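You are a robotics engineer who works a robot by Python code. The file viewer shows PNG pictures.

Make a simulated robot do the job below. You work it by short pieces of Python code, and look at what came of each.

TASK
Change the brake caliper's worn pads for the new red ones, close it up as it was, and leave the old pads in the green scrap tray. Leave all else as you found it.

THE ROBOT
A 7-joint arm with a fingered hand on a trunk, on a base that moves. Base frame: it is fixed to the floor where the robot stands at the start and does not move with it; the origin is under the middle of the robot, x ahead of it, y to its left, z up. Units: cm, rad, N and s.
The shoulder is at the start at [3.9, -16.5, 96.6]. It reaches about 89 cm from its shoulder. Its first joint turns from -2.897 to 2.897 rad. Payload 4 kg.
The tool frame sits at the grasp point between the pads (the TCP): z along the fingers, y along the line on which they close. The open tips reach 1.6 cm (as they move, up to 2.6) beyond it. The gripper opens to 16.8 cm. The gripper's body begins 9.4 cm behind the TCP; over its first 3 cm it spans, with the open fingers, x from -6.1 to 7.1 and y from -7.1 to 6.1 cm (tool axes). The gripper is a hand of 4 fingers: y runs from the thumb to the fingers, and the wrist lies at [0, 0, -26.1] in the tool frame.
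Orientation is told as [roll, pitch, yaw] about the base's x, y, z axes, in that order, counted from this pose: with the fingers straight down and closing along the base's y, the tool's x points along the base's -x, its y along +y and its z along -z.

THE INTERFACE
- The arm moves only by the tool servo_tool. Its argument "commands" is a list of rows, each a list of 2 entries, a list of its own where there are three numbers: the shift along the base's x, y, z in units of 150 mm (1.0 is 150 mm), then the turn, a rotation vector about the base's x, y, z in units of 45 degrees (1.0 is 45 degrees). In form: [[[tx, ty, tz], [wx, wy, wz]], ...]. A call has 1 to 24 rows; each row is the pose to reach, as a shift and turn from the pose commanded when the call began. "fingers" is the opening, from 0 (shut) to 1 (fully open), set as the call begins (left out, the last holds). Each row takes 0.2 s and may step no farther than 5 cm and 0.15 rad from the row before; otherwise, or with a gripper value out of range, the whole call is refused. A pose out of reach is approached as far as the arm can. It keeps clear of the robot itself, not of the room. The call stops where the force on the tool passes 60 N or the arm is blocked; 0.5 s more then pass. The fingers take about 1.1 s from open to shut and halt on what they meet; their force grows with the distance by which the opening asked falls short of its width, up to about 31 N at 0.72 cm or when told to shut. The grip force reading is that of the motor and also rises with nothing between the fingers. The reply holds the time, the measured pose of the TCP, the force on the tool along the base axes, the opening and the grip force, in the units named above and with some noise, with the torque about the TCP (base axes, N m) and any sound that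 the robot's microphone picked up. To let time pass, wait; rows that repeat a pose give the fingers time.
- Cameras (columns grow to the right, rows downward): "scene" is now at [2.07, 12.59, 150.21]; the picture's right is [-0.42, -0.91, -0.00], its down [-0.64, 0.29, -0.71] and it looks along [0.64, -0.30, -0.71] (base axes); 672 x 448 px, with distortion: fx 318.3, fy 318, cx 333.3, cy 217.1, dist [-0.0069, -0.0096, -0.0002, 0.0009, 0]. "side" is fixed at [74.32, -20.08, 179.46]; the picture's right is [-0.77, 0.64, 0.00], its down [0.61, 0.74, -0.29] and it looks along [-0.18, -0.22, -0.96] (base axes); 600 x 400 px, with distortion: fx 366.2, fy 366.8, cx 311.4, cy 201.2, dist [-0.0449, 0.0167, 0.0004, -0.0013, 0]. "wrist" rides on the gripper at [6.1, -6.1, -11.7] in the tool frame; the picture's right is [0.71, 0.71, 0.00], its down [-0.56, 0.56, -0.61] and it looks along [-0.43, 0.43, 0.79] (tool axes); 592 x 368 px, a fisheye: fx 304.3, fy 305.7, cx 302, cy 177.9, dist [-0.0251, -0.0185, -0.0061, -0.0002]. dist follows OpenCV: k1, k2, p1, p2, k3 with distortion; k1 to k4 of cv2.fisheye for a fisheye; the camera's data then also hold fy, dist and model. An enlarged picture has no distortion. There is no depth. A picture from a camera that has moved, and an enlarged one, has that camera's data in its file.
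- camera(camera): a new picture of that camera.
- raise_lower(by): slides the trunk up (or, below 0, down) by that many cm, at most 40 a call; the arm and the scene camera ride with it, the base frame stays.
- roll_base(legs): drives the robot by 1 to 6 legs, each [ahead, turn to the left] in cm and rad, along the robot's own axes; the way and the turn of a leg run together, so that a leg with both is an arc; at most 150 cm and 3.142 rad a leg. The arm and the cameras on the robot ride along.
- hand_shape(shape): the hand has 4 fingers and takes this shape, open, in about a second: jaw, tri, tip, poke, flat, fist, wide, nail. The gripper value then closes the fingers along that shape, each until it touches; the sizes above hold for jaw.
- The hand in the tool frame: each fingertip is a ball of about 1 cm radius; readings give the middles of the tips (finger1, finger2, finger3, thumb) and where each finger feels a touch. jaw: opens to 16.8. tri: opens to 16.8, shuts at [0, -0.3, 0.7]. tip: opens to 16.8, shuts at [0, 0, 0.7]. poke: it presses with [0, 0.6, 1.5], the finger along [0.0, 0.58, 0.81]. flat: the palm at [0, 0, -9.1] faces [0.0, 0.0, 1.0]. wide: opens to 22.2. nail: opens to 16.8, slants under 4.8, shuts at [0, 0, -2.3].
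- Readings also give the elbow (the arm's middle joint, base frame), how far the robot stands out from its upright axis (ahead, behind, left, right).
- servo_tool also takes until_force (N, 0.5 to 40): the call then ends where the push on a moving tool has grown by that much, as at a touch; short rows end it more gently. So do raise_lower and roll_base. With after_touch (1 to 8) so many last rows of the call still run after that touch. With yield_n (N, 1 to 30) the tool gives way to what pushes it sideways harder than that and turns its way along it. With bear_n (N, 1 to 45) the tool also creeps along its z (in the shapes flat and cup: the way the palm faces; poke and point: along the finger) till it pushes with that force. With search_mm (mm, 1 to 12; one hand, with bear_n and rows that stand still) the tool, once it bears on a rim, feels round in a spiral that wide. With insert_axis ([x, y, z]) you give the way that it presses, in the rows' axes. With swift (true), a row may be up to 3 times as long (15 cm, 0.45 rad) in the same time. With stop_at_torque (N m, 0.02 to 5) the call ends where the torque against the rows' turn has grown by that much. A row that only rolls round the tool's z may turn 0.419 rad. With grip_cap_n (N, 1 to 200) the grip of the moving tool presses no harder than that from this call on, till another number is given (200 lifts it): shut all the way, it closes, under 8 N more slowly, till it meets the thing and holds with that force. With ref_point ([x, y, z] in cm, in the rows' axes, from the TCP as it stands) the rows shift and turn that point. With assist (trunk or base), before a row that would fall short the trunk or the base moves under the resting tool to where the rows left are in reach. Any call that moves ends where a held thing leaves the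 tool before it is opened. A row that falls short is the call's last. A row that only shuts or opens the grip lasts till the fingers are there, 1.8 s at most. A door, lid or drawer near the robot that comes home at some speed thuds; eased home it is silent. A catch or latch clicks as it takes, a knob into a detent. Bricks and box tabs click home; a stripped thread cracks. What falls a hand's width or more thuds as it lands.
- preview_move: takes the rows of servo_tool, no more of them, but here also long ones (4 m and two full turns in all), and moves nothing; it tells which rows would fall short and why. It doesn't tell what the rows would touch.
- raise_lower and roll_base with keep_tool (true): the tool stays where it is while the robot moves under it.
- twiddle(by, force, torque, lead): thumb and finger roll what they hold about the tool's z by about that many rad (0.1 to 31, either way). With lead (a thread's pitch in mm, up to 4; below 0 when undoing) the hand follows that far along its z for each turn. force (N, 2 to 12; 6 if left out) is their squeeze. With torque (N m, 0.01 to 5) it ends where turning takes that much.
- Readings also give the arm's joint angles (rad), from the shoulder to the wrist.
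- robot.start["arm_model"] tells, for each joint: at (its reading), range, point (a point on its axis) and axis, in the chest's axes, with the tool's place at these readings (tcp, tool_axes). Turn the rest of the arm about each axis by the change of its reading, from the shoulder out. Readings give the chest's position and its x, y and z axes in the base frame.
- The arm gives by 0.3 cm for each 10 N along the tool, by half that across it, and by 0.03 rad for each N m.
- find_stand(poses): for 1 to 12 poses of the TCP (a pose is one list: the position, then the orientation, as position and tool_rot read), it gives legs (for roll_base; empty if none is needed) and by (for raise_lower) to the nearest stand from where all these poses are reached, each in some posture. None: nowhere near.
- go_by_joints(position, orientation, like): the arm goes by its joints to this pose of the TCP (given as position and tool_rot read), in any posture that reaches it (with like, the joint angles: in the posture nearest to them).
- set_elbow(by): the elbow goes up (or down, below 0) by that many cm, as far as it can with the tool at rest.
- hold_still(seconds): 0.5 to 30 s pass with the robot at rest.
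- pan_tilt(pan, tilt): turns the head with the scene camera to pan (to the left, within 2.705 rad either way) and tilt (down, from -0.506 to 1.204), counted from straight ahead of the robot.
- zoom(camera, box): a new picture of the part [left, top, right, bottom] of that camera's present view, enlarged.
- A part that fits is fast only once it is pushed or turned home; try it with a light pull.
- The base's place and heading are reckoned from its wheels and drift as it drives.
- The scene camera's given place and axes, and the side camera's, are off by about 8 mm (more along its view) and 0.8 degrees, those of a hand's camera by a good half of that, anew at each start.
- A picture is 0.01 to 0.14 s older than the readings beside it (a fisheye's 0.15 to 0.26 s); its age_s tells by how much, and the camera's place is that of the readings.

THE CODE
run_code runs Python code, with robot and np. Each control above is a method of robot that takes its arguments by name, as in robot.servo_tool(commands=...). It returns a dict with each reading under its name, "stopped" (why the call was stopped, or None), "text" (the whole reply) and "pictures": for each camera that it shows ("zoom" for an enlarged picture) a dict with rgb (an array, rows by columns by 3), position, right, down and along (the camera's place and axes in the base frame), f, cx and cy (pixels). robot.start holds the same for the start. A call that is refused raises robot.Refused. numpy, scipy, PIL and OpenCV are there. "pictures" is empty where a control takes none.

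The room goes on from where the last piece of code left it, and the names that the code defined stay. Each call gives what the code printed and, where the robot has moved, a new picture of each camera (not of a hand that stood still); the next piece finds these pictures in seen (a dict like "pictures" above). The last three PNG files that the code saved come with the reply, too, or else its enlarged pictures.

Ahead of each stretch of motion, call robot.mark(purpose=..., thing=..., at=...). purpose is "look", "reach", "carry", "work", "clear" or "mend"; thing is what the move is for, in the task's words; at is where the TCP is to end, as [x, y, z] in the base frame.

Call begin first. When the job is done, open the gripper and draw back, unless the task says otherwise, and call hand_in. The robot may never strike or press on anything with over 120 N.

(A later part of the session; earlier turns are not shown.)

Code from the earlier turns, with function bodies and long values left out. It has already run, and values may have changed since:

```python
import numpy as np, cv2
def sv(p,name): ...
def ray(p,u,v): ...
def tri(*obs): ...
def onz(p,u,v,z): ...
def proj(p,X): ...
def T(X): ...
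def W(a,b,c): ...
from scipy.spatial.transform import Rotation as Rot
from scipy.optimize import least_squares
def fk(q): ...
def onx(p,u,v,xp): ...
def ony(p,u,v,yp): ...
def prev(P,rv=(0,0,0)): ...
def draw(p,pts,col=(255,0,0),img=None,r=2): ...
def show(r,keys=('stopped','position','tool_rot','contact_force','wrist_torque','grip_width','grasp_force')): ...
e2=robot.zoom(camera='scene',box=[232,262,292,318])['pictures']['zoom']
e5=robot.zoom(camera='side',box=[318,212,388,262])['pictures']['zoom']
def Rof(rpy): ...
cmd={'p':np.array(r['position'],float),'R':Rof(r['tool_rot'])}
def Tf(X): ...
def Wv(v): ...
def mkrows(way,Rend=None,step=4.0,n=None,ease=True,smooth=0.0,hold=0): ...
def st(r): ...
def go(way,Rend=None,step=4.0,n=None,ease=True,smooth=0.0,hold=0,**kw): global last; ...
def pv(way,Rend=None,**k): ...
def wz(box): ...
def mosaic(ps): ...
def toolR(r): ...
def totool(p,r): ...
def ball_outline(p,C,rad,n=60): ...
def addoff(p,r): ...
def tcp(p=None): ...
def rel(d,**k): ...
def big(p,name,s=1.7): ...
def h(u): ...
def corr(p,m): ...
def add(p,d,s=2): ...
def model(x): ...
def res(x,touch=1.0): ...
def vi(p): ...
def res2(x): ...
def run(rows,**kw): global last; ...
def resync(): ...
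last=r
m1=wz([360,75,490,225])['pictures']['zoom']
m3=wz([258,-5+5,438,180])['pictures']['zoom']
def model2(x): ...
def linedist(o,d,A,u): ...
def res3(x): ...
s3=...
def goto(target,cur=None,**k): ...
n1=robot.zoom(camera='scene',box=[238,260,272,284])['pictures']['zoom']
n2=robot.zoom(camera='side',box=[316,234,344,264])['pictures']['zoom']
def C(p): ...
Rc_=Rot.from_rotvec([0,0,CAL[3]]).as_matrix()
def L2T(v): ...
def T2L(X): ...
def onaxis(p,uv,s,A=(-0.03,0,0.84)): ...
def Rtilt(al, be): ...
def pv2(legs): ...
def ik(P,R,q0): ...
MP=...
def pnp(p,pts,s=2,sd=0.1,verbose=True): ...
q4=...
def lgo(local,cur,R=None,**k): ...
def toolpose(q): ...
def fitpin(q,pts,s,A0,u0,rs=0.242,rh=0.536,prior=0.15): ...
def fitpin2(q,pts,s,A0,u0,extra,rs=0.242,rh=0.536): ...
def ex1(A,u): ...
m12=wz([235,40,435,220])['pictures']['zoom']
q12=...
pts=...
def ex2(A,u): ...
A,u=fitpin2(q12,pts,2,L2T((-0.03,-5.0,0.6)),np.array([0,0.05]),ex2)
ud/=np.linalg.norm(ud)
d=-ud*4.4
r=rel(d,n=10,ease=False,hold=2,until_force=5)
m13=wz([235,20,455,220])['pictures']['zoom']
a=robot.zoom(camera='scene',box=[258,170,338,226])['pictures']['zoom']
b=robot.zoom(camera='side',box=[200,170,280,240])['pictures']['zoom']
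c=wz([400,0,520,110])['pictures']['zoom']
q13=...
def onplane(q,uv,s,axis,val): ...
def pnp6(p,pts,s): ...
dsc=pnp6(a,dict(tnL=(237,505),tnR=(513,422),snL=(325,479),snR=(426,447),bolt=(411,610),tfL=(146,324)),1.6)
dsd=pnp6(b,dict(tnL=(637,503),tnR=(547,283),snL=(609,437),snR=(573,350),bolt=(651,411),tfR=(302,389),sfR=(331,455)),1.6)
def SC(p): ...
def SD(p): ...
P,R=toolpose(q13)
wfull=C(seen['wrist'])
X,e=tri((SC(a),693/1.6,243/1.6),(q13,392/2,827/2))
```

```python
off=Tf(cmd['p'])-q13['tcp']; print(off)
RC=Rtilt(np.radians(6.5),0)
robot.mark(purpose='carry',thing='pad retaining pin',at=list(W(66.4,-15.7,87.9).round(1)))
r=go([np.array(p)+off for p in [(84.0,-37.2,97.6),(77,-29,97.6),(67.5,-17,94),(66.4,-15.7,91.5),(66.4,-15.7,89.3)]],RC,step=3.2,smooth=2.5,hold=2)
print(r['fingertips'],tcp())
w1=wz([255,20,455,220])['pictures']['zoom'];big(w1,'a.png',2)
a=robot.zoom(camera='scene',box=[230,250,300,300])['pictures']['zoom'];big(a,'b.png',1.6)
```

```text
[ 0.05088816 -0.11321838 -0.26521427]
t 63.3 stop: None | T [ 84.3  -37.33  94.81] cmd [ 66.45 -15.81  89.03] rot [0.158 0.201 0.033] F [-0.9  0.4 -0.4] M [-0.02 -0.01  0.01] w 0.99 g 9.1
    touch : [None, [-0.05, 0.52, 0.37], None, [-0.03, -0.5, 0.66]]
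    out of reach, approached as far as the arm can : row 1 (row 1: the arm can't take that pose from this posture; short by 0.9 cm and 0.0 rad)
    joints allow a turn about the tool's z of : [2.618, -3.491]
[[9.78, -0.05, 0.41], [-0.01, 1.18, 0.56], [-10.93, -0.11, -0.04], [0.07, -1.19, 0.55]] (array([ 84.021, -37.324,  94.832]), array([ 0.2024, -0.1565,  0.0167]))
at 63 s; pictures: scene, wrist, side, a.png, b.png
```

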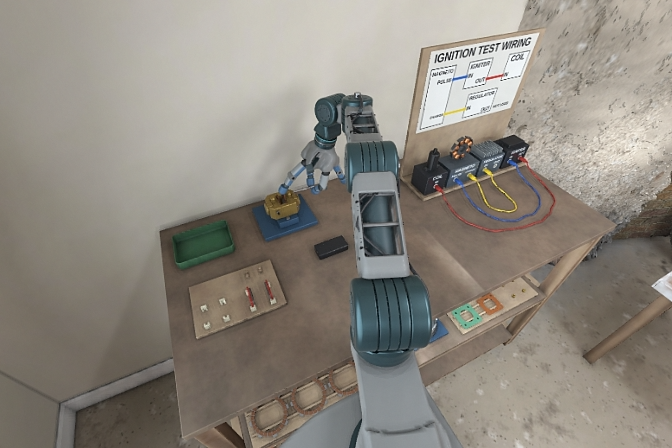

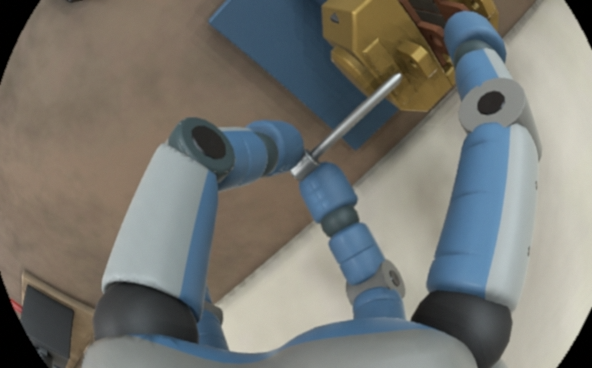

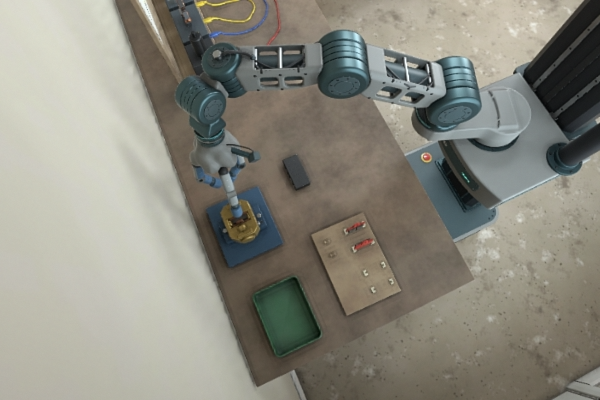

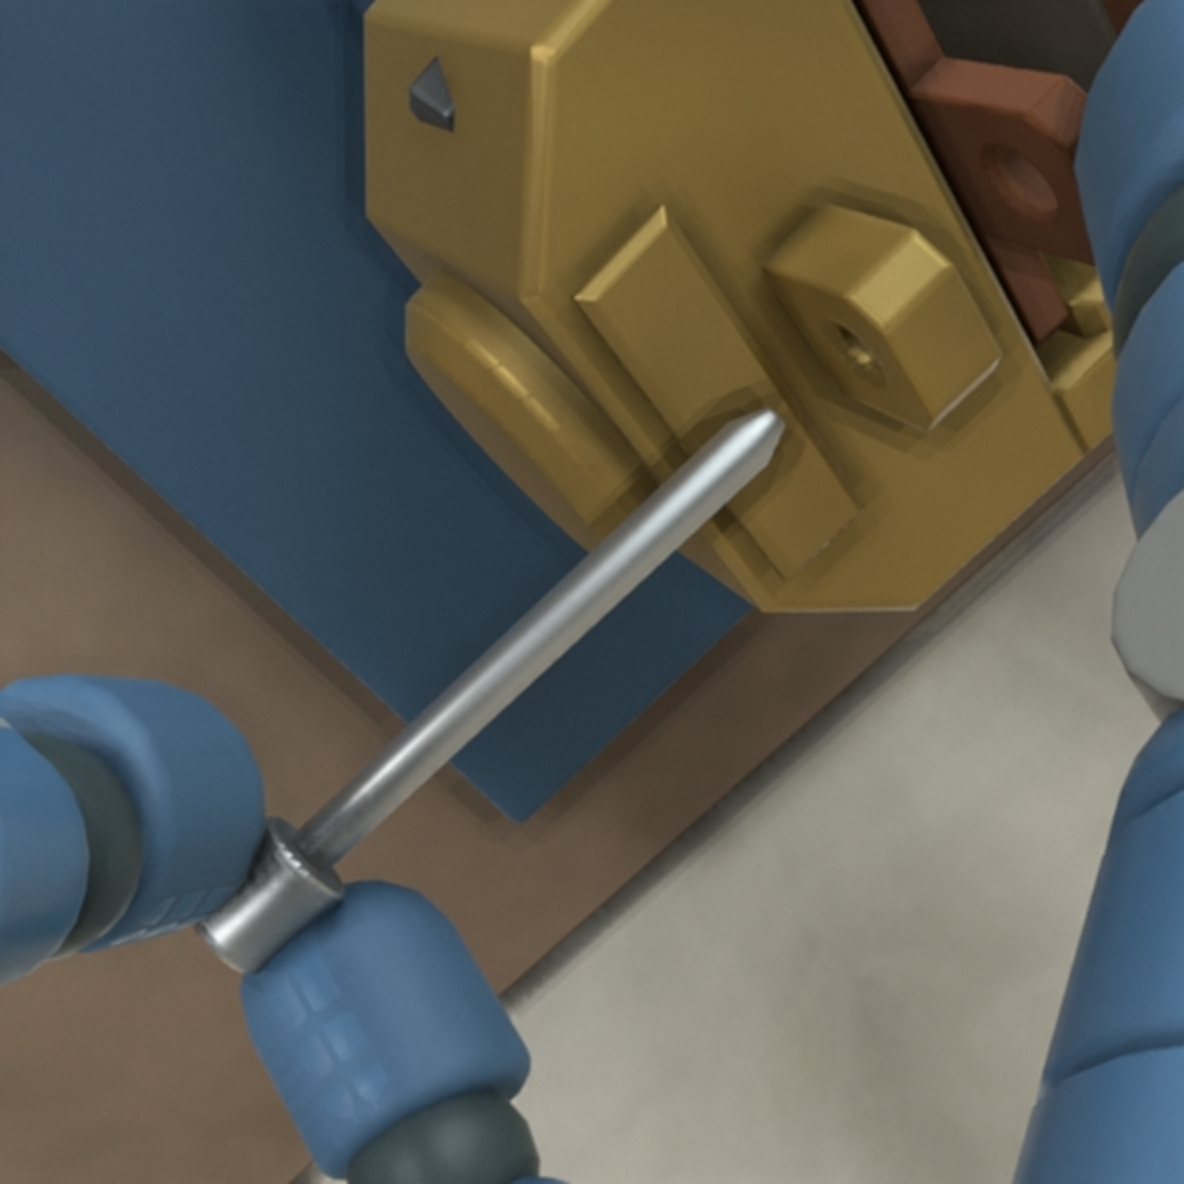

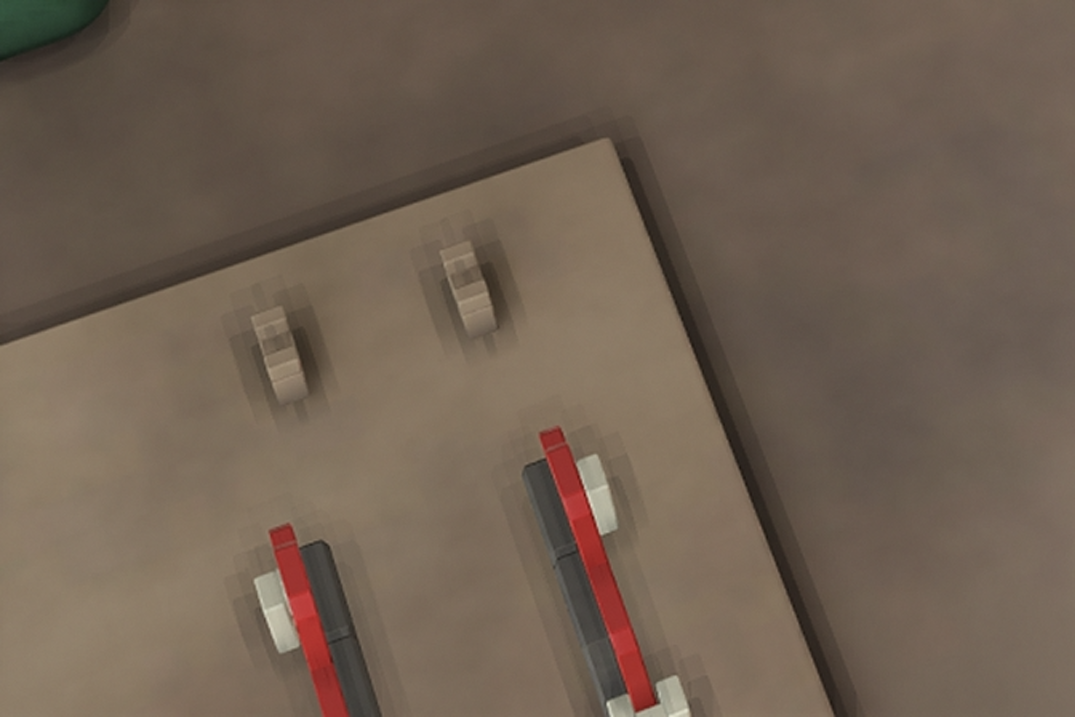

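```python
print(r['text'][-700:])
def chk(rows):
    t=robot.preview_move(commands=rows)['text']
    if not t.startswith('every row'): raise RuntimeError(t)
def run(rows,check=True,**kw):
    global last
    if check and np.abs(np.array(rows)).max()>1e-6: chk(rows)
    r=robot.servo_tool(commands=rows,**kw); last=r
    short=any('out of reach' in k for k in r)
    if r['stopped'] or short or 'bear_n' in kw or 'yield_n' in kw:
        cmd['p']=(Wv(tcp()[0])+np.array(r['position']))/2
        Rn=Rot.from_rotvec(np.array(rows[-1][1])*np.pi/4).as_matrix()@cmd['R']
        Rm=Rof(r['tool_rot'])
        cmd['R']=Rn if Rot.from_matrix(Rn@Rm.T).magnitude()<0.008 else Rm
    else:
        cmd['p']=cmd['p']+np.array(rows[-1][0])*15
        cmd['R']=Rot.from_rotvec(np.array(rows[-1][1])*np.pi/4).as_matrix()@cmd['R']
    st(r); return r
def go(way,Rend=None,step=4.0,n=None,ease=True,smooth=0.0,hold=0,**kw):
    return run(mkrows(way,Rend,step,n,ease,smooth,hold),**kw)
cmd['p']=Wv([84.15,-37.32,94.82]); cmd['R']=Rof(r['tool_rot'])
rows=mkrows([(81.5,-37,97.0),(76,-30,97.8),(67.5,-17,94),(66.4,-15.7,91.5),(66.4,-15.7,89.3)],RC,step=3.2,smooth=2.0,hold=2)
print(robot.preview_move(commands=rows)['text'])
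print(np.round([Tf(cmd['p']+np.array(x[0])*15) for x in rows],1))
```

```text
, [-0.01, 1.18, 0.56], [-10.93, -0.11, -0.04], [0.07, -1.19, 0.55]]
touch: [-, [-0.05, 0.52, 0.37], -, [-0.03, -0.5, 0.66]]
joint angles: [0.346, 0.035, 1.031, 0.716, -0.806, 1.225, 0.382]
elbow: [41.56, -50.58, 121.22]
out of reach, approached as far as the arm can: row 1 (row 1: the arm can't take that pose from this posture; short by 0.9 cm and 0.0 rad)
joints allow a turn about the tool's z of: [2.618, -3.491]
trunk travel left (down, up): [-59.2, -0.2]
robot x, y, heading: [2.68, -24.42, -0.272]
stands out: [80.6, 25.5, 26.7, 27.7]
chest position: [2.93, -24.38, 110.67]
chest axes: [[0.9636, -0.2674, 0.0002], [0.2674, 0.9636, 0.0], [-0.0001, 0.0001, 1.0]]
head pan, tilt: [-0.431, 0.784]
every row is in reach
fingertips at the last pose, as now bent (base frame): [[62.4, -23.2, 89.9], [61.0, -32.9, 88.6], [56.9, -43.1, 88.1], [58.7, -32.2, 88.6]]
[[ 83.  -37.2  95.7]
 [ 81.6 -36.8  96.8]
 [ 80.2 -35.3  97.2]
 [ 78.6 -33.3  97.4]
 [ 76.9 -31.2  97.7]
 [ 75.2 -28.8  97.5]
 [ 73.7 -26.4  96.8]
 [ 72.1 -24.   96. ]
 [ 70.5 -21.6  95.3]
 [ 69.  -19.4  94.7]
 [ 67.7 -17.3  94. ]
 [ 66.8 -16.2  92.4]
 [ 66.4 -15.7  90.7]
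 [ 66.4 -15.7  89.3]
 [ 66.4 -15.7  89.3]
 [ 66.4 -15.7  89.3]]
at 63 s; pictures: scene, wrist, side
```

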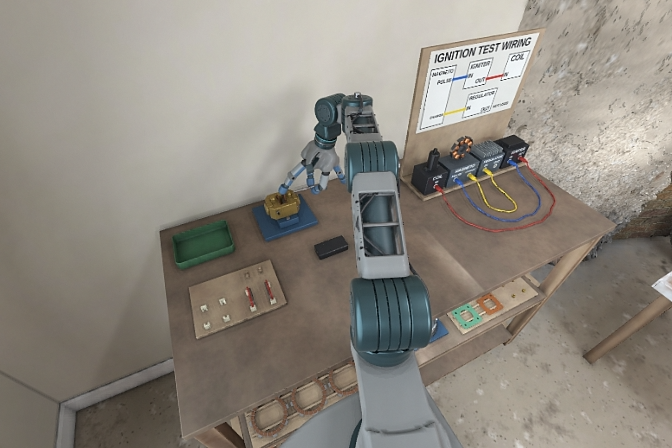

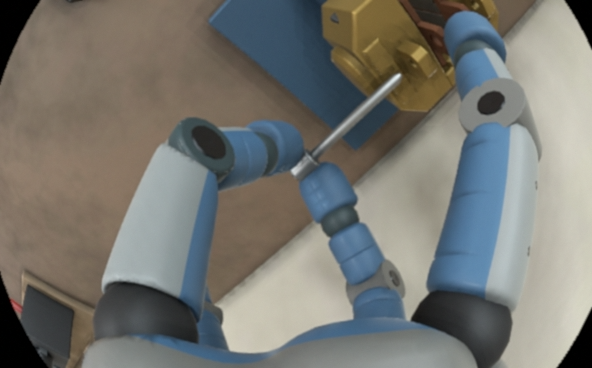

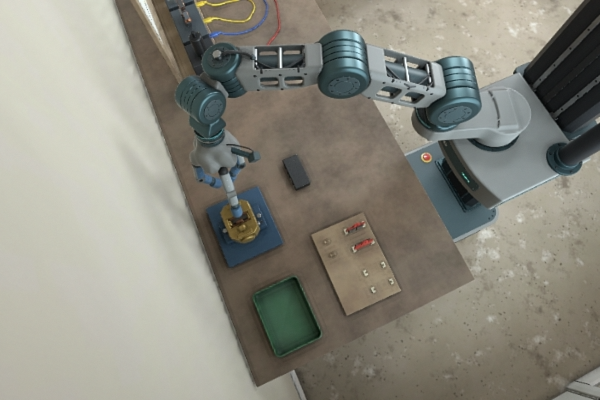

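```python
r=run(rows,check=False)
print(r['fingertips'],tcp())
w1=wz([255,20,455,220])['pictures']['zoom'];big(w1,'a.png',2)
a=robot.zoom(camera='scene',box=[230,250,300,300])['pictures']['zoom'];big(a,'b.png',1.6)
```

```text
t 66.6 stop: None | T [ 66.28 -15.75  89.33] cmd [ 66.4 -15.7  89.3] rot [ 0.     0.117 -0.001] F [ 0.2  1.2 -0.6] M [-0.01 -0.05  0.  ] w 0.99 g 9.0
    mean force : [0.31, -0.09, -0.72]
    touch : [None, [0.07, 0.51, 0.53], None, [-0.09, -0.44, 0.62]]
    joints allow a turn about the tool's z of : [2.967, -3.491]
[[9.78, -0.05, 0.41], [-0.01, 1.18, 0.56], [-10.93, -0.11, -0.04], [0.07, -1.19, 0.55]] (array([ 66.14 , -15.687,  89.356]), array([0.1169, 0.0004, 0.001 ]))
at 67 s; pictures: scene, wrist, side, a.png, b.png
```

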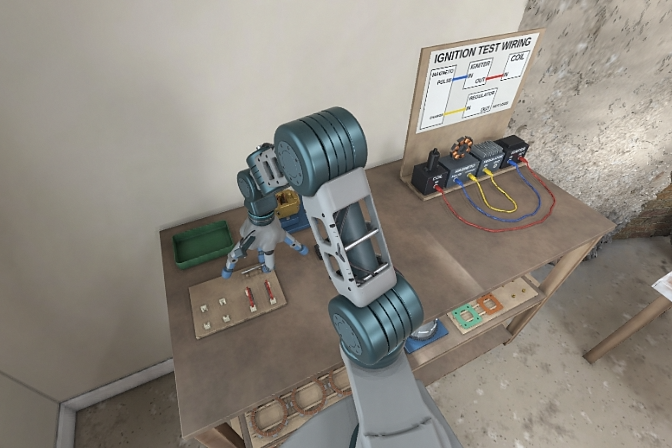

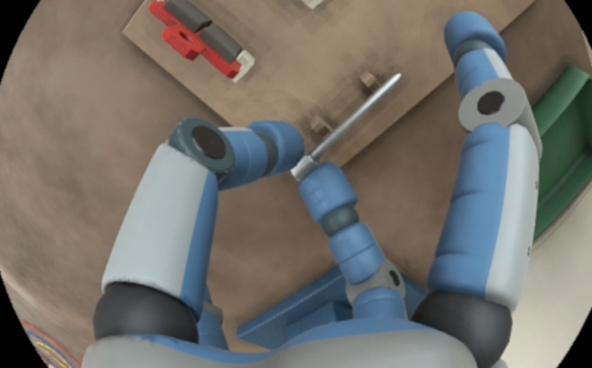

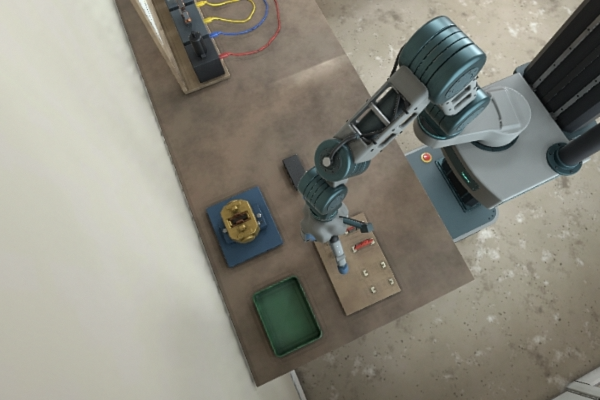

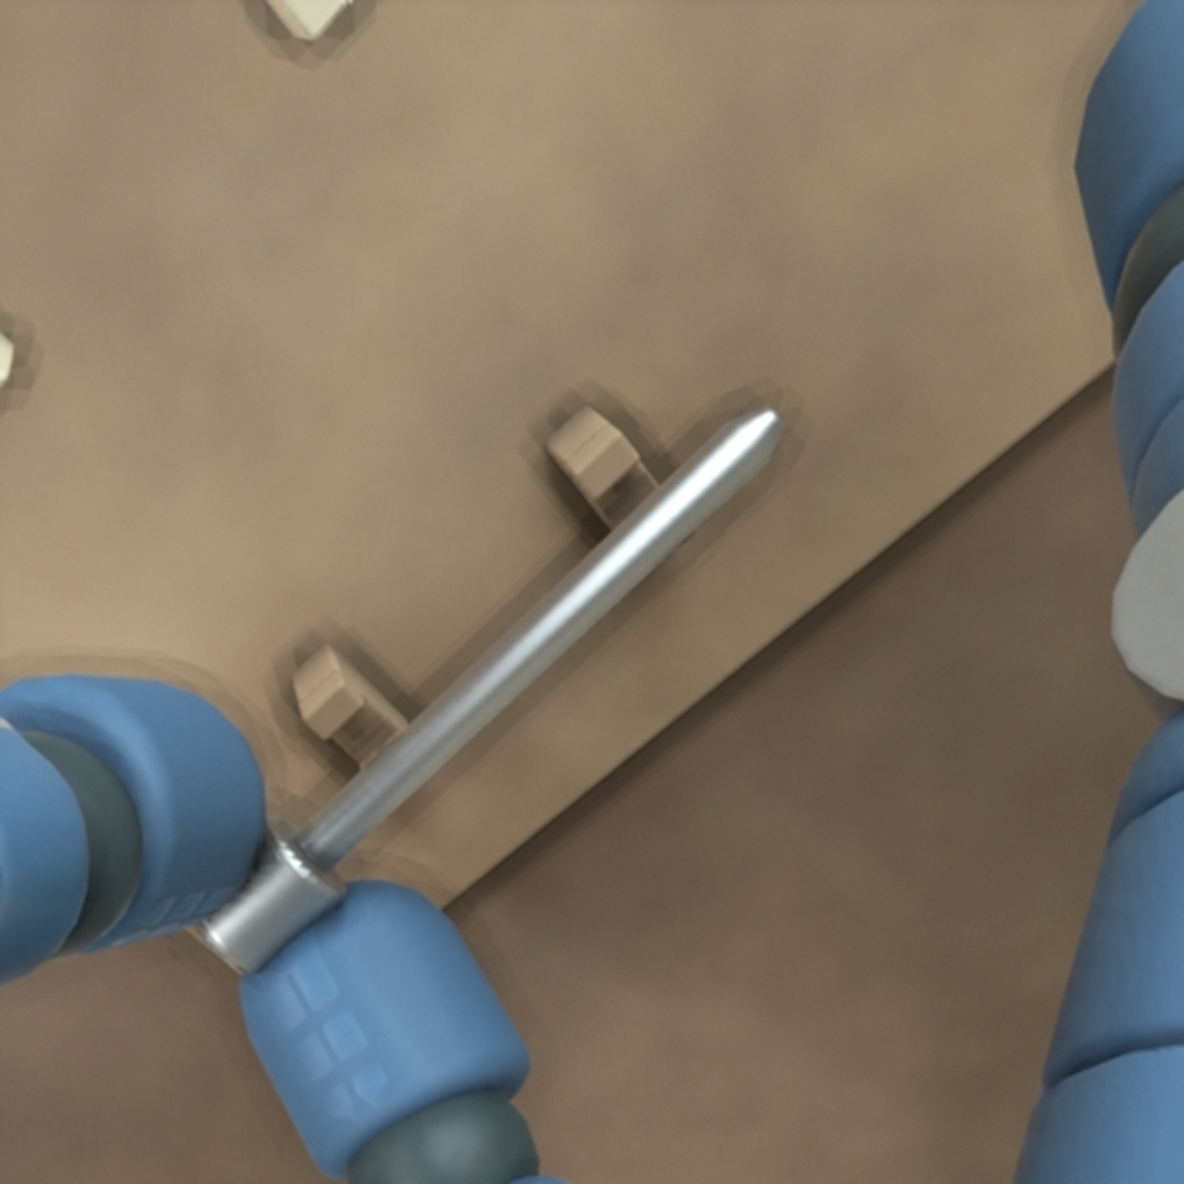

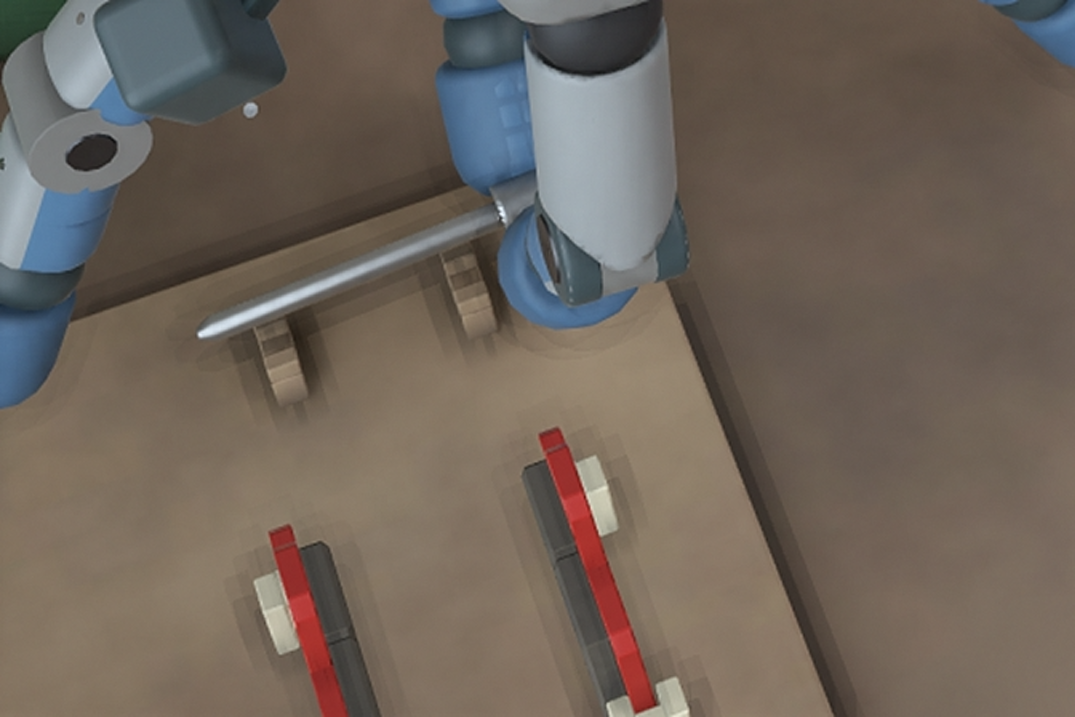

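```python
qw=C(w1);P,R=toolpose(qw)
def hz(q,uv,s,z): return Tf(onz(q,(uv[0]+.5)/s-.5,(uv[1]+.5)/s-.5,z)).round(2)
for z in (87.1,87.25,87.4):
    print(z,[hz(qw,uv,2,z) for uv in [(324,740),(364,703),(597,501),(640,459)]])
print('board edge',hz(qw,(443,910),2,86.05),hz(qw,(1112,362),2,86.05), 'fork foot',hz(qw,(329,645),2,86.05),hz(qw,(589,406),2,86.05))
for v in [(0.79,-0.03,0.64),(1.5,-0.03,0.74),(5.1,-0.08,1.2),(6.4,-0.09,1.4)]: print('pin',Tf(P+R@v).round(2),proj(qw,P+R@v)[0]*2)
print(Tf(tri((qw,772/2,415/2),(SC(a),201/1.6,333/1.6))[0]), Tf(tri((qw,344/2,721/2),(SC(n1),621/1.5,301/1.5))[0]),Tf(tri((qw,618/2,480/2),(SC(n1),329/1.5,403/1.5))[0]))
w2=wz([135,0,275,95])['pictures']['zoom'];big(w2,'a.png',2)
```

```text
87.1 [array([ 66.04, -14.32,  87.1 ]), array([ 66.04, -13.74,  87.1 ]), array([ 66.15, -10.7 ,  87.1 ]), array([ 66.13, -10.15,  87.1 ])]
87.25 [array([ 65.97, -14.29,  87.25]), array([ 65.97, -13.71,  87.25]), array([ 66.08, -10.71,  87.25]), array([ 66.06, -10.16,  87.25])]
87.4 [array([ 65.91, -14.26,  87.4 ]), array([ 65.91, -13.69,  87.4 ]), array([ 66.02, -10.71,  87.4 ]), array([ 65.99, -10.17,  87.4 ])]
board edge [ 69.29 -15.14  86.05] [69.42 -6.   86.05] fork foot [ 65.7  -13.74  86.05] [ 65.78 -10.14  86.05]
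pin [ 66.11 -14.83  88.81] [314.16316113 853.39520259]
pin [ 66.11 -14.11  88.8 ] [367.25872383 804.84973419]
pin [ 66.05 -10.48  88.76] [662.85294392 530.96754277]
pin [66.04 -9.17 88.71] [782.95675532 418.44131904]
[65.82931033 -9.31160576 88.9       ] [ 66.21443516 -14.13075287  86.76      ] [ 66.29678672 -10.49002242  86.73      ]
at 67 s; pictures: a.png
```

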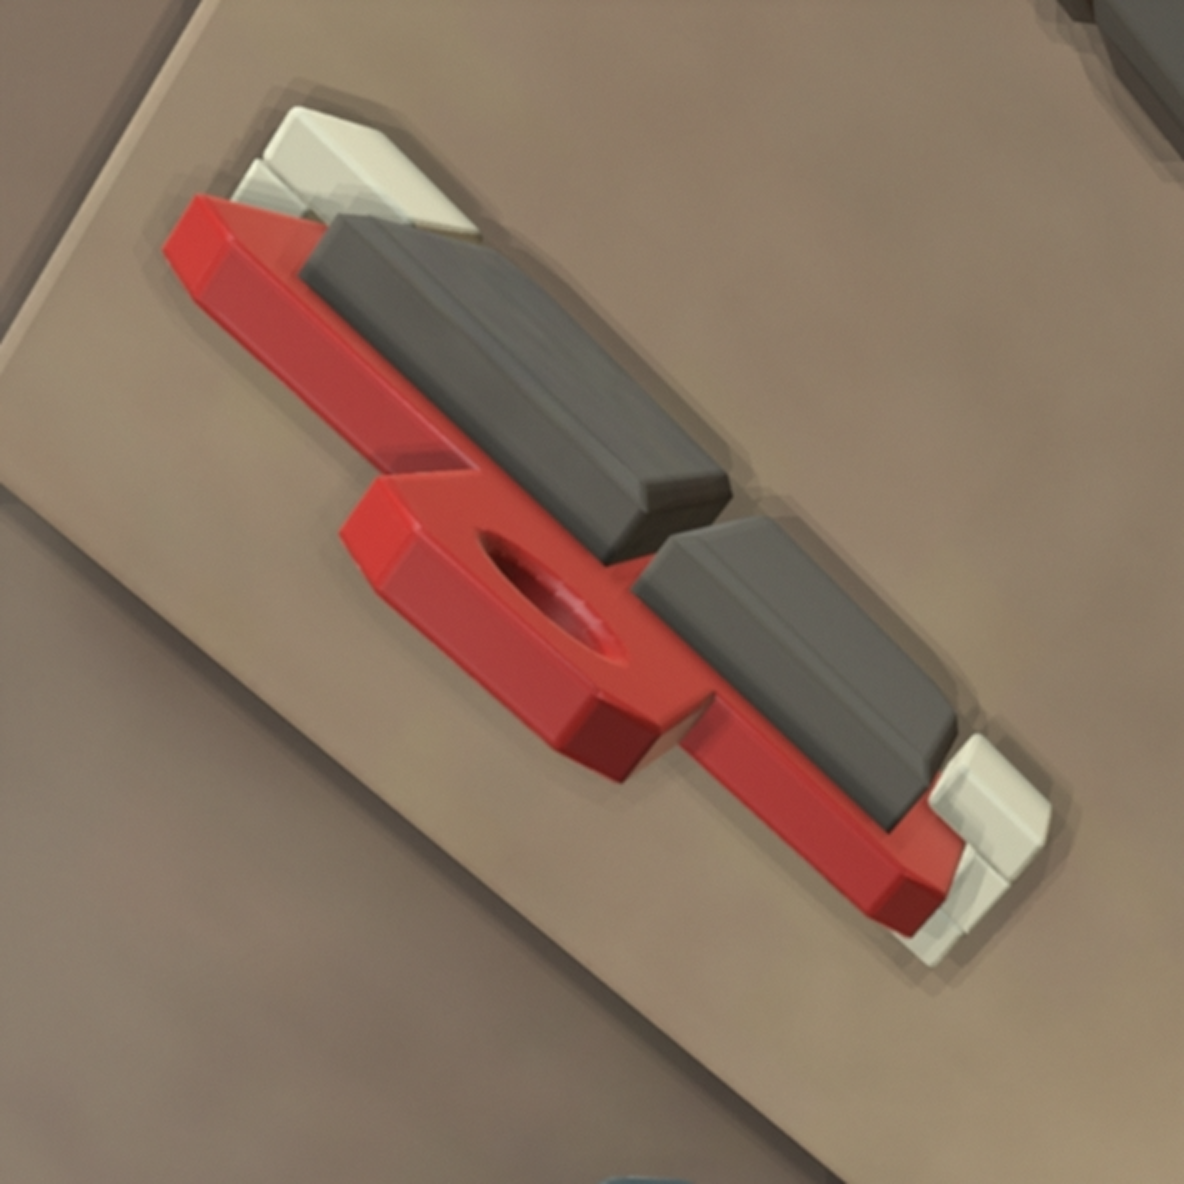

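```python
RC2=Rot.from_rotvec([0,0,-0.04]).as_matrix()@cmd['R']
r=rel((0.2,0.05,-1.1),Rend=RC2,n=3,hold=2,until_force=3)
print(tcp())
w3=wz([280,50,420,190])['pictures']['zoom'];big(w3,'a.png',2)
a=robot.zoom(camera='scene',box=[235,255,280,287])['pictures']['zoom'];big(a,'b.png',1.6)
b=robot.zoom(camera='side',box=[305,225,355,275])['pictures']['zoom'];big(b,'c.png',1.6)
```

```text
t 67.8 stop: None | T [ 66.53 -15.73  88.19] cmd [ 66.6  -15.65  88.2 ] rot [-0.001  0.116 -0.035] F [ 0.6 -0.4 -0.2] M [-0.   -0.03  0.  ] w 0.99 g 9.4
    mean force : [-0.18, 0.39, -0.02]
    touch : [None, [-0.05, 0.59, 0.52], None, [-0.02, -0.45, 0.59]]
    joints allow a turn about the tool's z of : [2.967, -3.491]
(array([ 66.4  , -15.69 ,  88.145]), array([ 0.1158, -0.0005, -0.0348]))
at 68 s; pictures: scene, wrist, side, a.png, b.png, c.png
```

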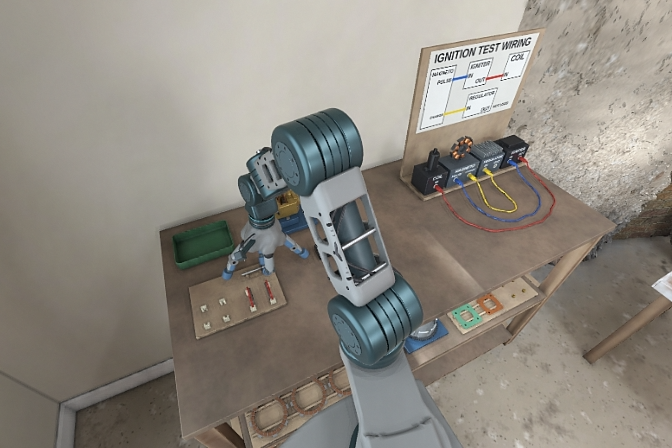

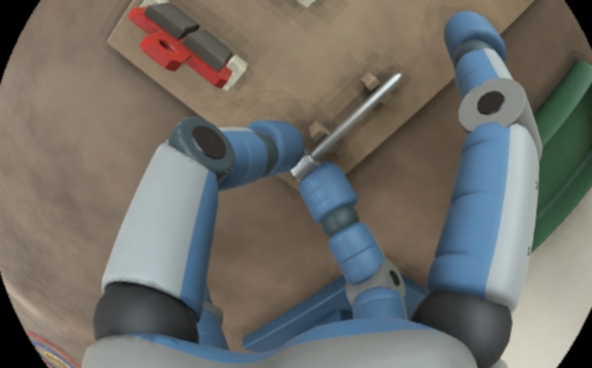

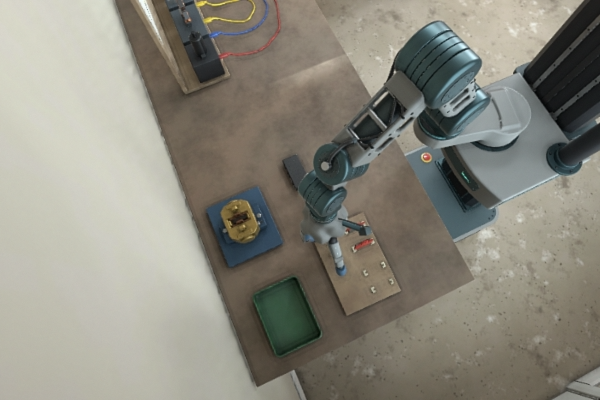

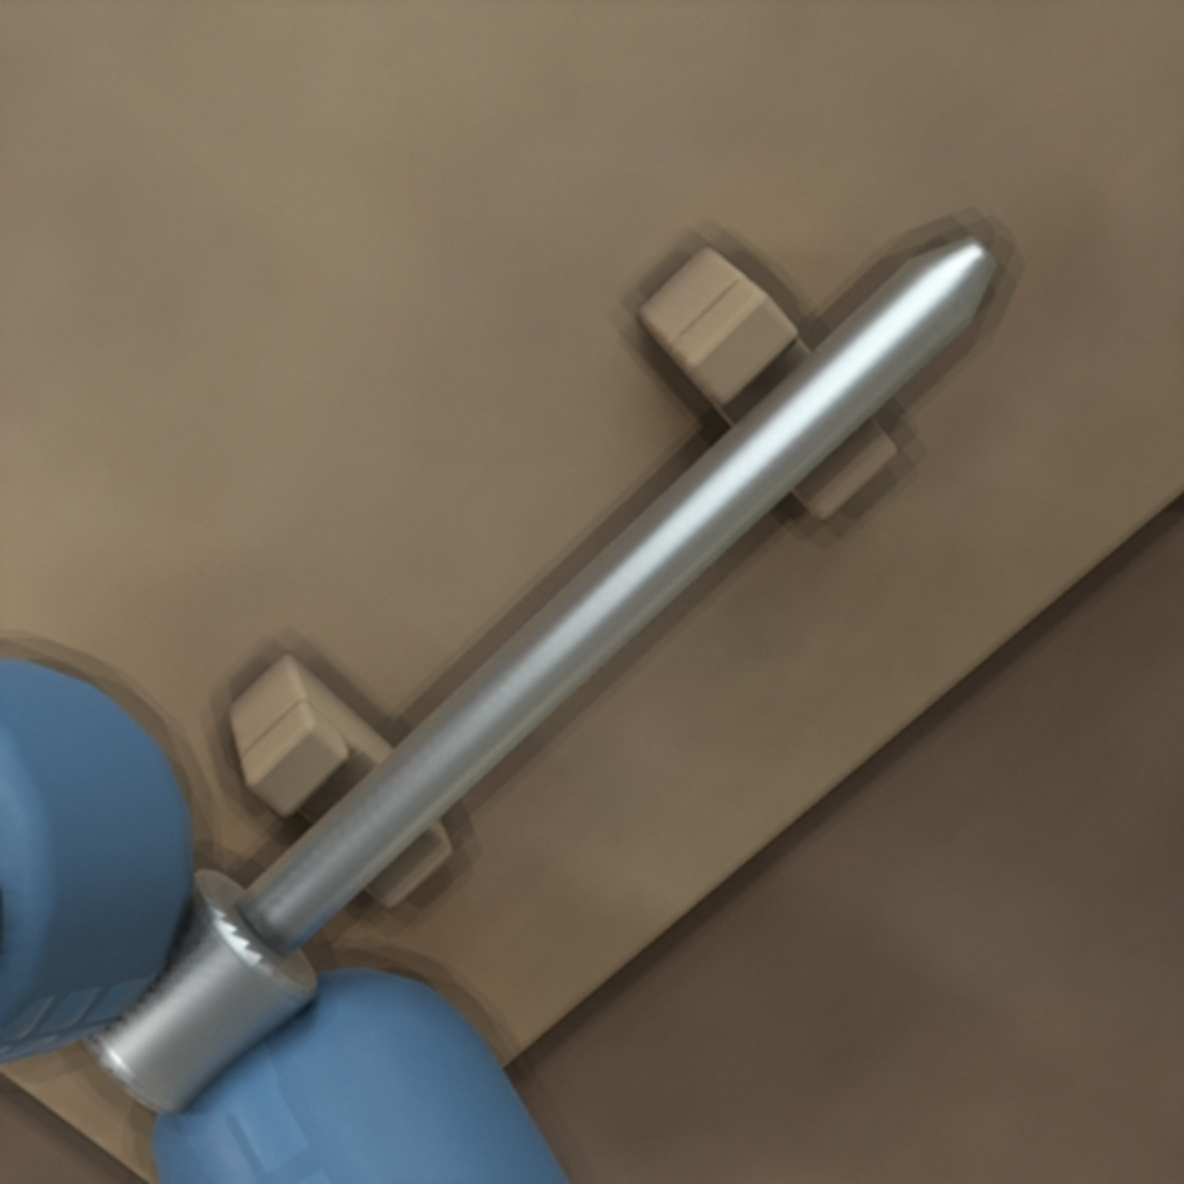

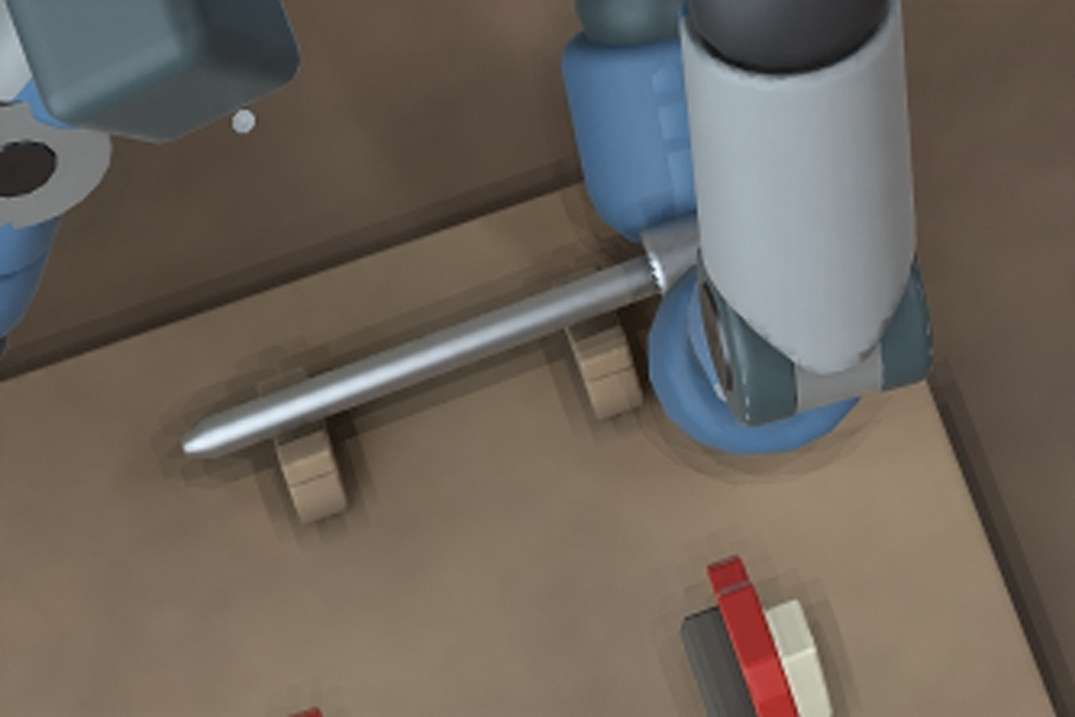

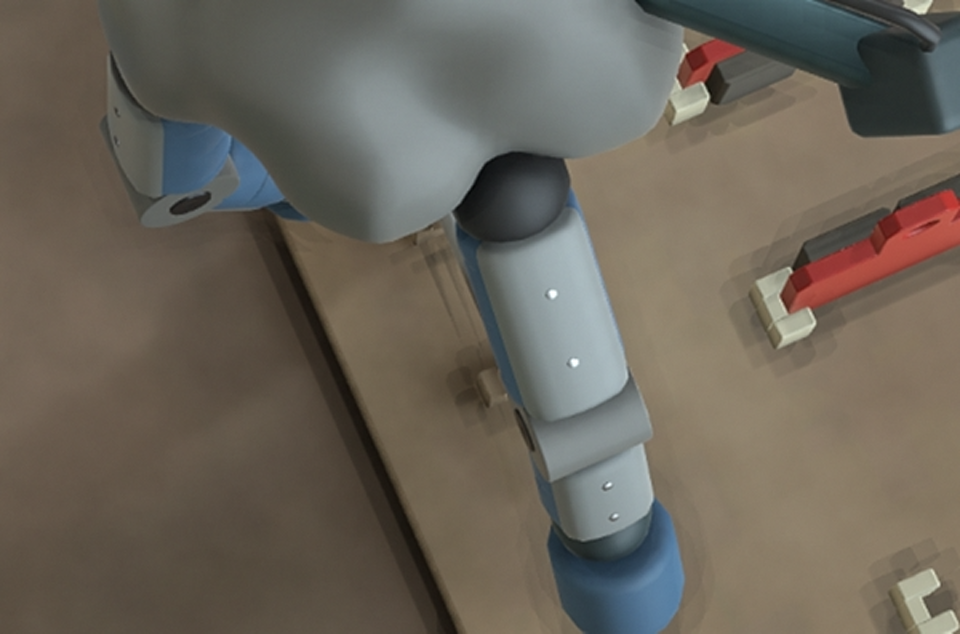

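```python
qw3=C(w3);P,R=toolpose(qw3)
for z in (87.1,87.25):
    print(z,'near fork',[hz(qw3,uv,2,z)[:2] for uv in [(252,783),(305,728),(285,816),(348,753),(389,906),(451,850)]])
    print(z,'far fork',[hz(qw3,uv,2,z)[:2] for uv in [(693,368),(760,300),(723,405),(797,333),(823,519),(896,452)]])
pts=[((243,890),'s'),((299,948),'s'),((391,752),'s'),((442,817),'s'),((733,428),'s'),((789,492),'s'),((910,261),'s'),((969,324),'s'),((984,248),'tip'),((268,921),'in')]
def ex3(A,u):
    a=R.T@(Wv(A)-P);ut=R.T@Wv(u);c=a-ut*a[0]/ut[0]
    return [(c[1]-0.02)/0.04,(c[2]-0.57)/0.05,(ut[2]-0.13)/0.03,ut[1]/0.02]
PL=5.68
A,u=fitpin2(qw3,pts,2,Tf(P+R@[0.79,0,0.65]),np.array([0,0.0]),ex3)
ud=np.array([u[0],1,u[1]]);ud/=np.linalg.norm(ud)
print(A.round(2),u.round(3),(A+ud*0.8).round(2),(A+ud*4.4).round(2),'in tool',(R.T@(Wv(A)-P)).round(2),(R.T@Wv(ud)).round(3))
```

```text
87.1 near fork [array([ 65.82, -14.3 ]), array([ 65.81, -13.82]), array([ 66.15, -14.34]), array([ 66.13, -13.76]), array([ 67.14, -14.36]), array([ 67.15, -13.79])]
87.1 far fork [array([ 65.91, -10.72]), array([ 65.91, -10.2 ]), array([ 66.22, -10.73]), array([ 66.22, -10.17]), array([ 67.23, -10.76]), array([ 67.23, -10.2 ])]
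87.25 near fork [array([ 65.75, -14.27]), array([ 65.75, -13.78]), array([ 66.07, -14.29]), array([ 66.07, -13.72]), array([ 67.05, -14.32]), array([ 67.07, -13.76])]
87.25 far fork [array([ 65.85, -10.72]), array([ 65.84, -10.21]), array([ 66.14, -10.73]), array([ 66.15, -10.18]), array([ 67.15, -10.76]), array([ 67.15, -10.21])]
res [ 0.9  0.2  0.1  0.7 -0.1 -0.1 -0.4 -0.3  0.   0.4  0.   0.2  0.3 -0.  -0.3  0.7  0.  -1.   0.5  0.6 -0.5] L,r [5.655 0.249 0.536]
[ 66.4  -14.82  87.53] [ 0.025 -0.033] [ 66.42 -14.02  87.5 ] [ 66.51 -10.42  87.39] in tool [ 0.79 -0.03  0.71] [ 0.989 -0.01   0.148]
at 68 s; pictures: none, as the robot has not moved
```

```python
r=rel((-0.01,0.05,-0.6),n=6,ease=False,hold=1,until_force=2)
print(r['fingertips'],tcp())
w4=wz([280,50,420,190])['pictures']['zoom'];big(w4,'a.png',2)
```

```text
t 69.7 stop: stopped in row 7: the force on the tool changed by as much as was asked; the commanded pose now lies on the row's line, as far along as the tool got | T [ 66.53 -15.63  87.71] cmd [ 66.49 -15.65  87.68] rot [-0.001  0.116 -0.035] F [-0.2  0.5  0.4] M [0.02 0.01 0.  ] w 0.99 g 8.8
    touch : [None, [-0.02, 0.67, 0.47], None, [-0.05, -0.6, 0.69]]
    joints allow a turn about the tool's z of : [2.967, -3.491]
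    stopped in row 7 : the force on the tool changed by as much as was asked; the commanded pose now lies on the row's line, as far along as the tool got
[[9.78, -0.05, 0.41], [-0.01, 1.18, 0.56], [-10.93, -0.11, -0.04], [0.07, -1.19, 0.55]] (array([ 66.439, -15.678,  87.65 ]), array([ 0.1157, -0.0031, -0.0345]))
at 70 s; pictures: scene, wrist, side, a.png
```

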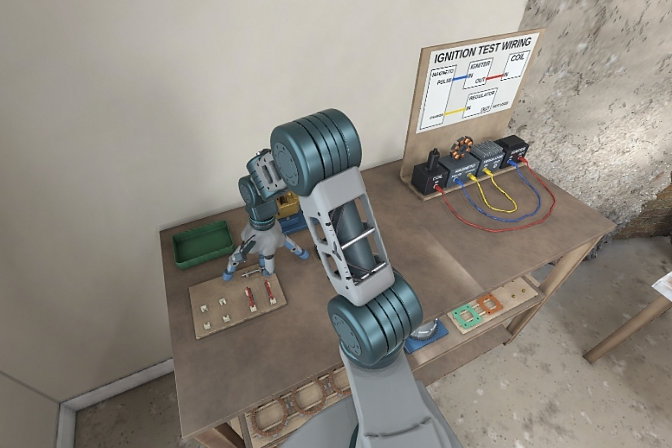

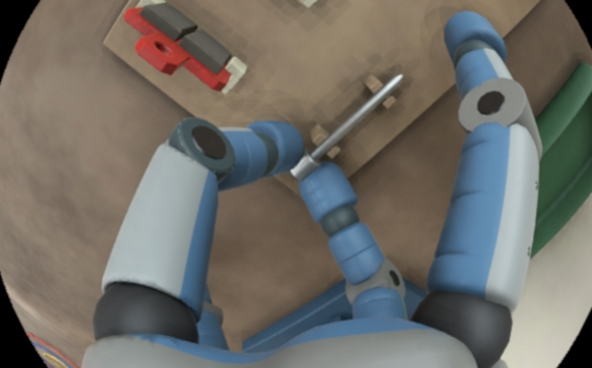

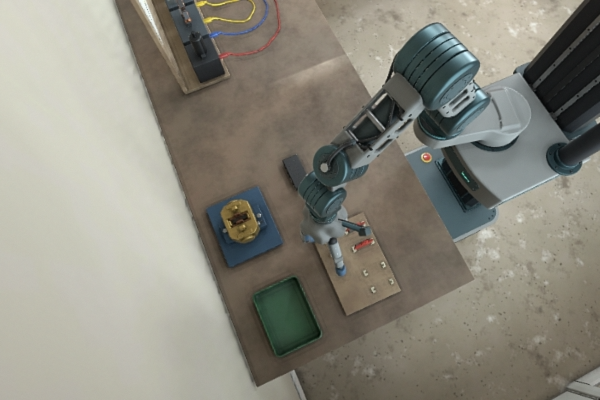

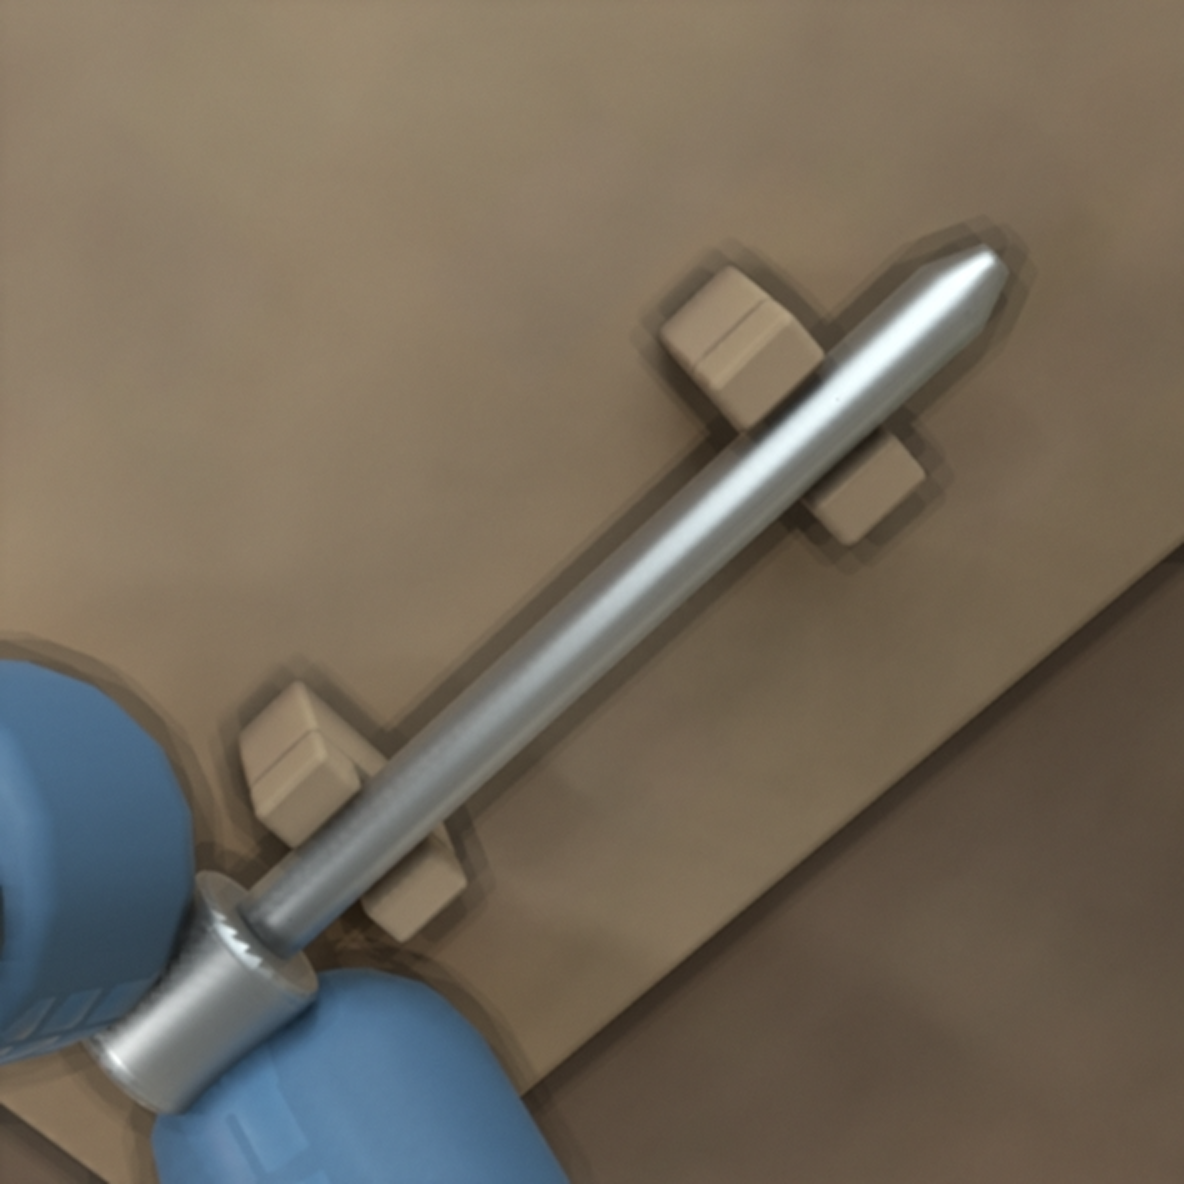

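```python
pin_down=dict(tcp=Tf(cmd['p']).copy(),R=cmd['R'].copy(),pic=w4)
w5=wz([115,0,265,100])['pictures']['zoom']
dvv=s3.x[38:].reshape(-1,3)
def QV(p): q=C(p);q['position']=q['position']+Wv(dvv[vi(p)]);return q
qm1,qm3=QV(m1),QV(m3)
def t2(*o):
    X,e=tri(*[(q,(uv[0]+.5)/s-.5,(uv[1]+.5)/s-.5) for q,uv,s in o]);return T2L(Tf(X)).round(2),e
print('earR top near out',t2((qm1,(561,866),2),(qm3,(535,1019),2.5),(q4,(706,443),2)))
print('earR top near in',t2((qm1,(594,845),2),(qm3,(573,988),2.5),(q4,(744,408),2)))
print('earR top far out',t2((qm1,(606,913),2),(qm3,(627,1108),2.5),(q4,(797,536),2)))
print('earR top far in',t2((qm1,(640,893),2),(qm3,(665,1078),2.5),(q4,(838,508),2)))
print('earR cham near out',t2((qm1,(536,832),2),(qm3,(509,982),2.5),(q4,(673,403),2)))
print('earR cham near in',t2((qm1,(568,812),2),(qm3,(546,950),2.5),(q4,(712,367),2)))
print('earR root near out',t2((qm1,(488,748),2),(qm3,(499,903),2.5),(q4,(655,306),2)))
print('earR root near in',t2((qm1,(518,728),2),(qm3,(529,877),2.5),(q4,(691,277),2)))
print('shoulder near out',t2((qm1,(424,672),2),(qm3,(380,783),2.5),(q4,(528,178),2)))
print('earL top far in',t2((qm1,(779,817),2),(qm3,(829,946),2.5),(q4,(1031,360),2)),'out',t2((qm1,(814,794),2),(qm3,(866,915),2.5),(q4,(1072,328),2)))
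print('ribs',t2((qm1,(447,627),2),(qm3,(398,699),2.5),(q4,(550,84),2)),t2((qm3,(765,1099),2.5),(q4,(941,510),2)),t2((qm3,(889,999),2.5),(q4,(1080,403),2)))
a=robot.zoom(camera='scene',box=[160,210,250,280])['pictures']['zoom'];b=robot.zoom(camera='side',box=[235,265,345,365])['pictures']['zoom']
sv(a,'a.png');sv(b,'b.png');big(w5,'c.png',2)
```

```text
earR top near out (array([-0.64, -1.09,  1.81]), [0.03, 0.01, 0.02])
earR top near in (array([-0.66, -0.73,  1.81]), [0.01, 0.01, 0.01])
earR top far out (array([ 0.46, -1.12,  1.65]), [0.0, 0.01, 0.02])
earR top far in (array([ 0.47, -0.75,  1.66]), [0.02, 0.01, 0.03])
earR cham near out (array([-0.86, -1.13,  1.45]), [0.0, 0.01, 0.01])
earR cham near in (array([-0.87, -0.75,  1.45]), [0.0, 0.01, 0.01])
earR root near out (array([-0.84, -1.11, -0.04]), [0.0, 0.01, 0.01])
earR root near in (array([-0.84, -0.77, -0.04]), [0.03, 0.01, 0.01])
shoulder near out (array([-2.22, -1.1 , -0.04]), [0.02, 0.01, 0.02])
earL top far in (array([0.46, 0.78, 1.69]), [0.02, 0.01, 0.02]) out (array([0.46, 1.12, 1.68]), [0.02, 0.02, 0.01])
ribs (array([-2.59, -0.58, -0.02]), [0.04, 0.01, 0.02]) (array([ 2.26, -0.72, -0.36]), [0.01, 0.01]) (array([ 2.32,  0.6 , -0.49]), [0.0, 0.0])
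at 70 s; pictures: a.png, b.png, c.png
```

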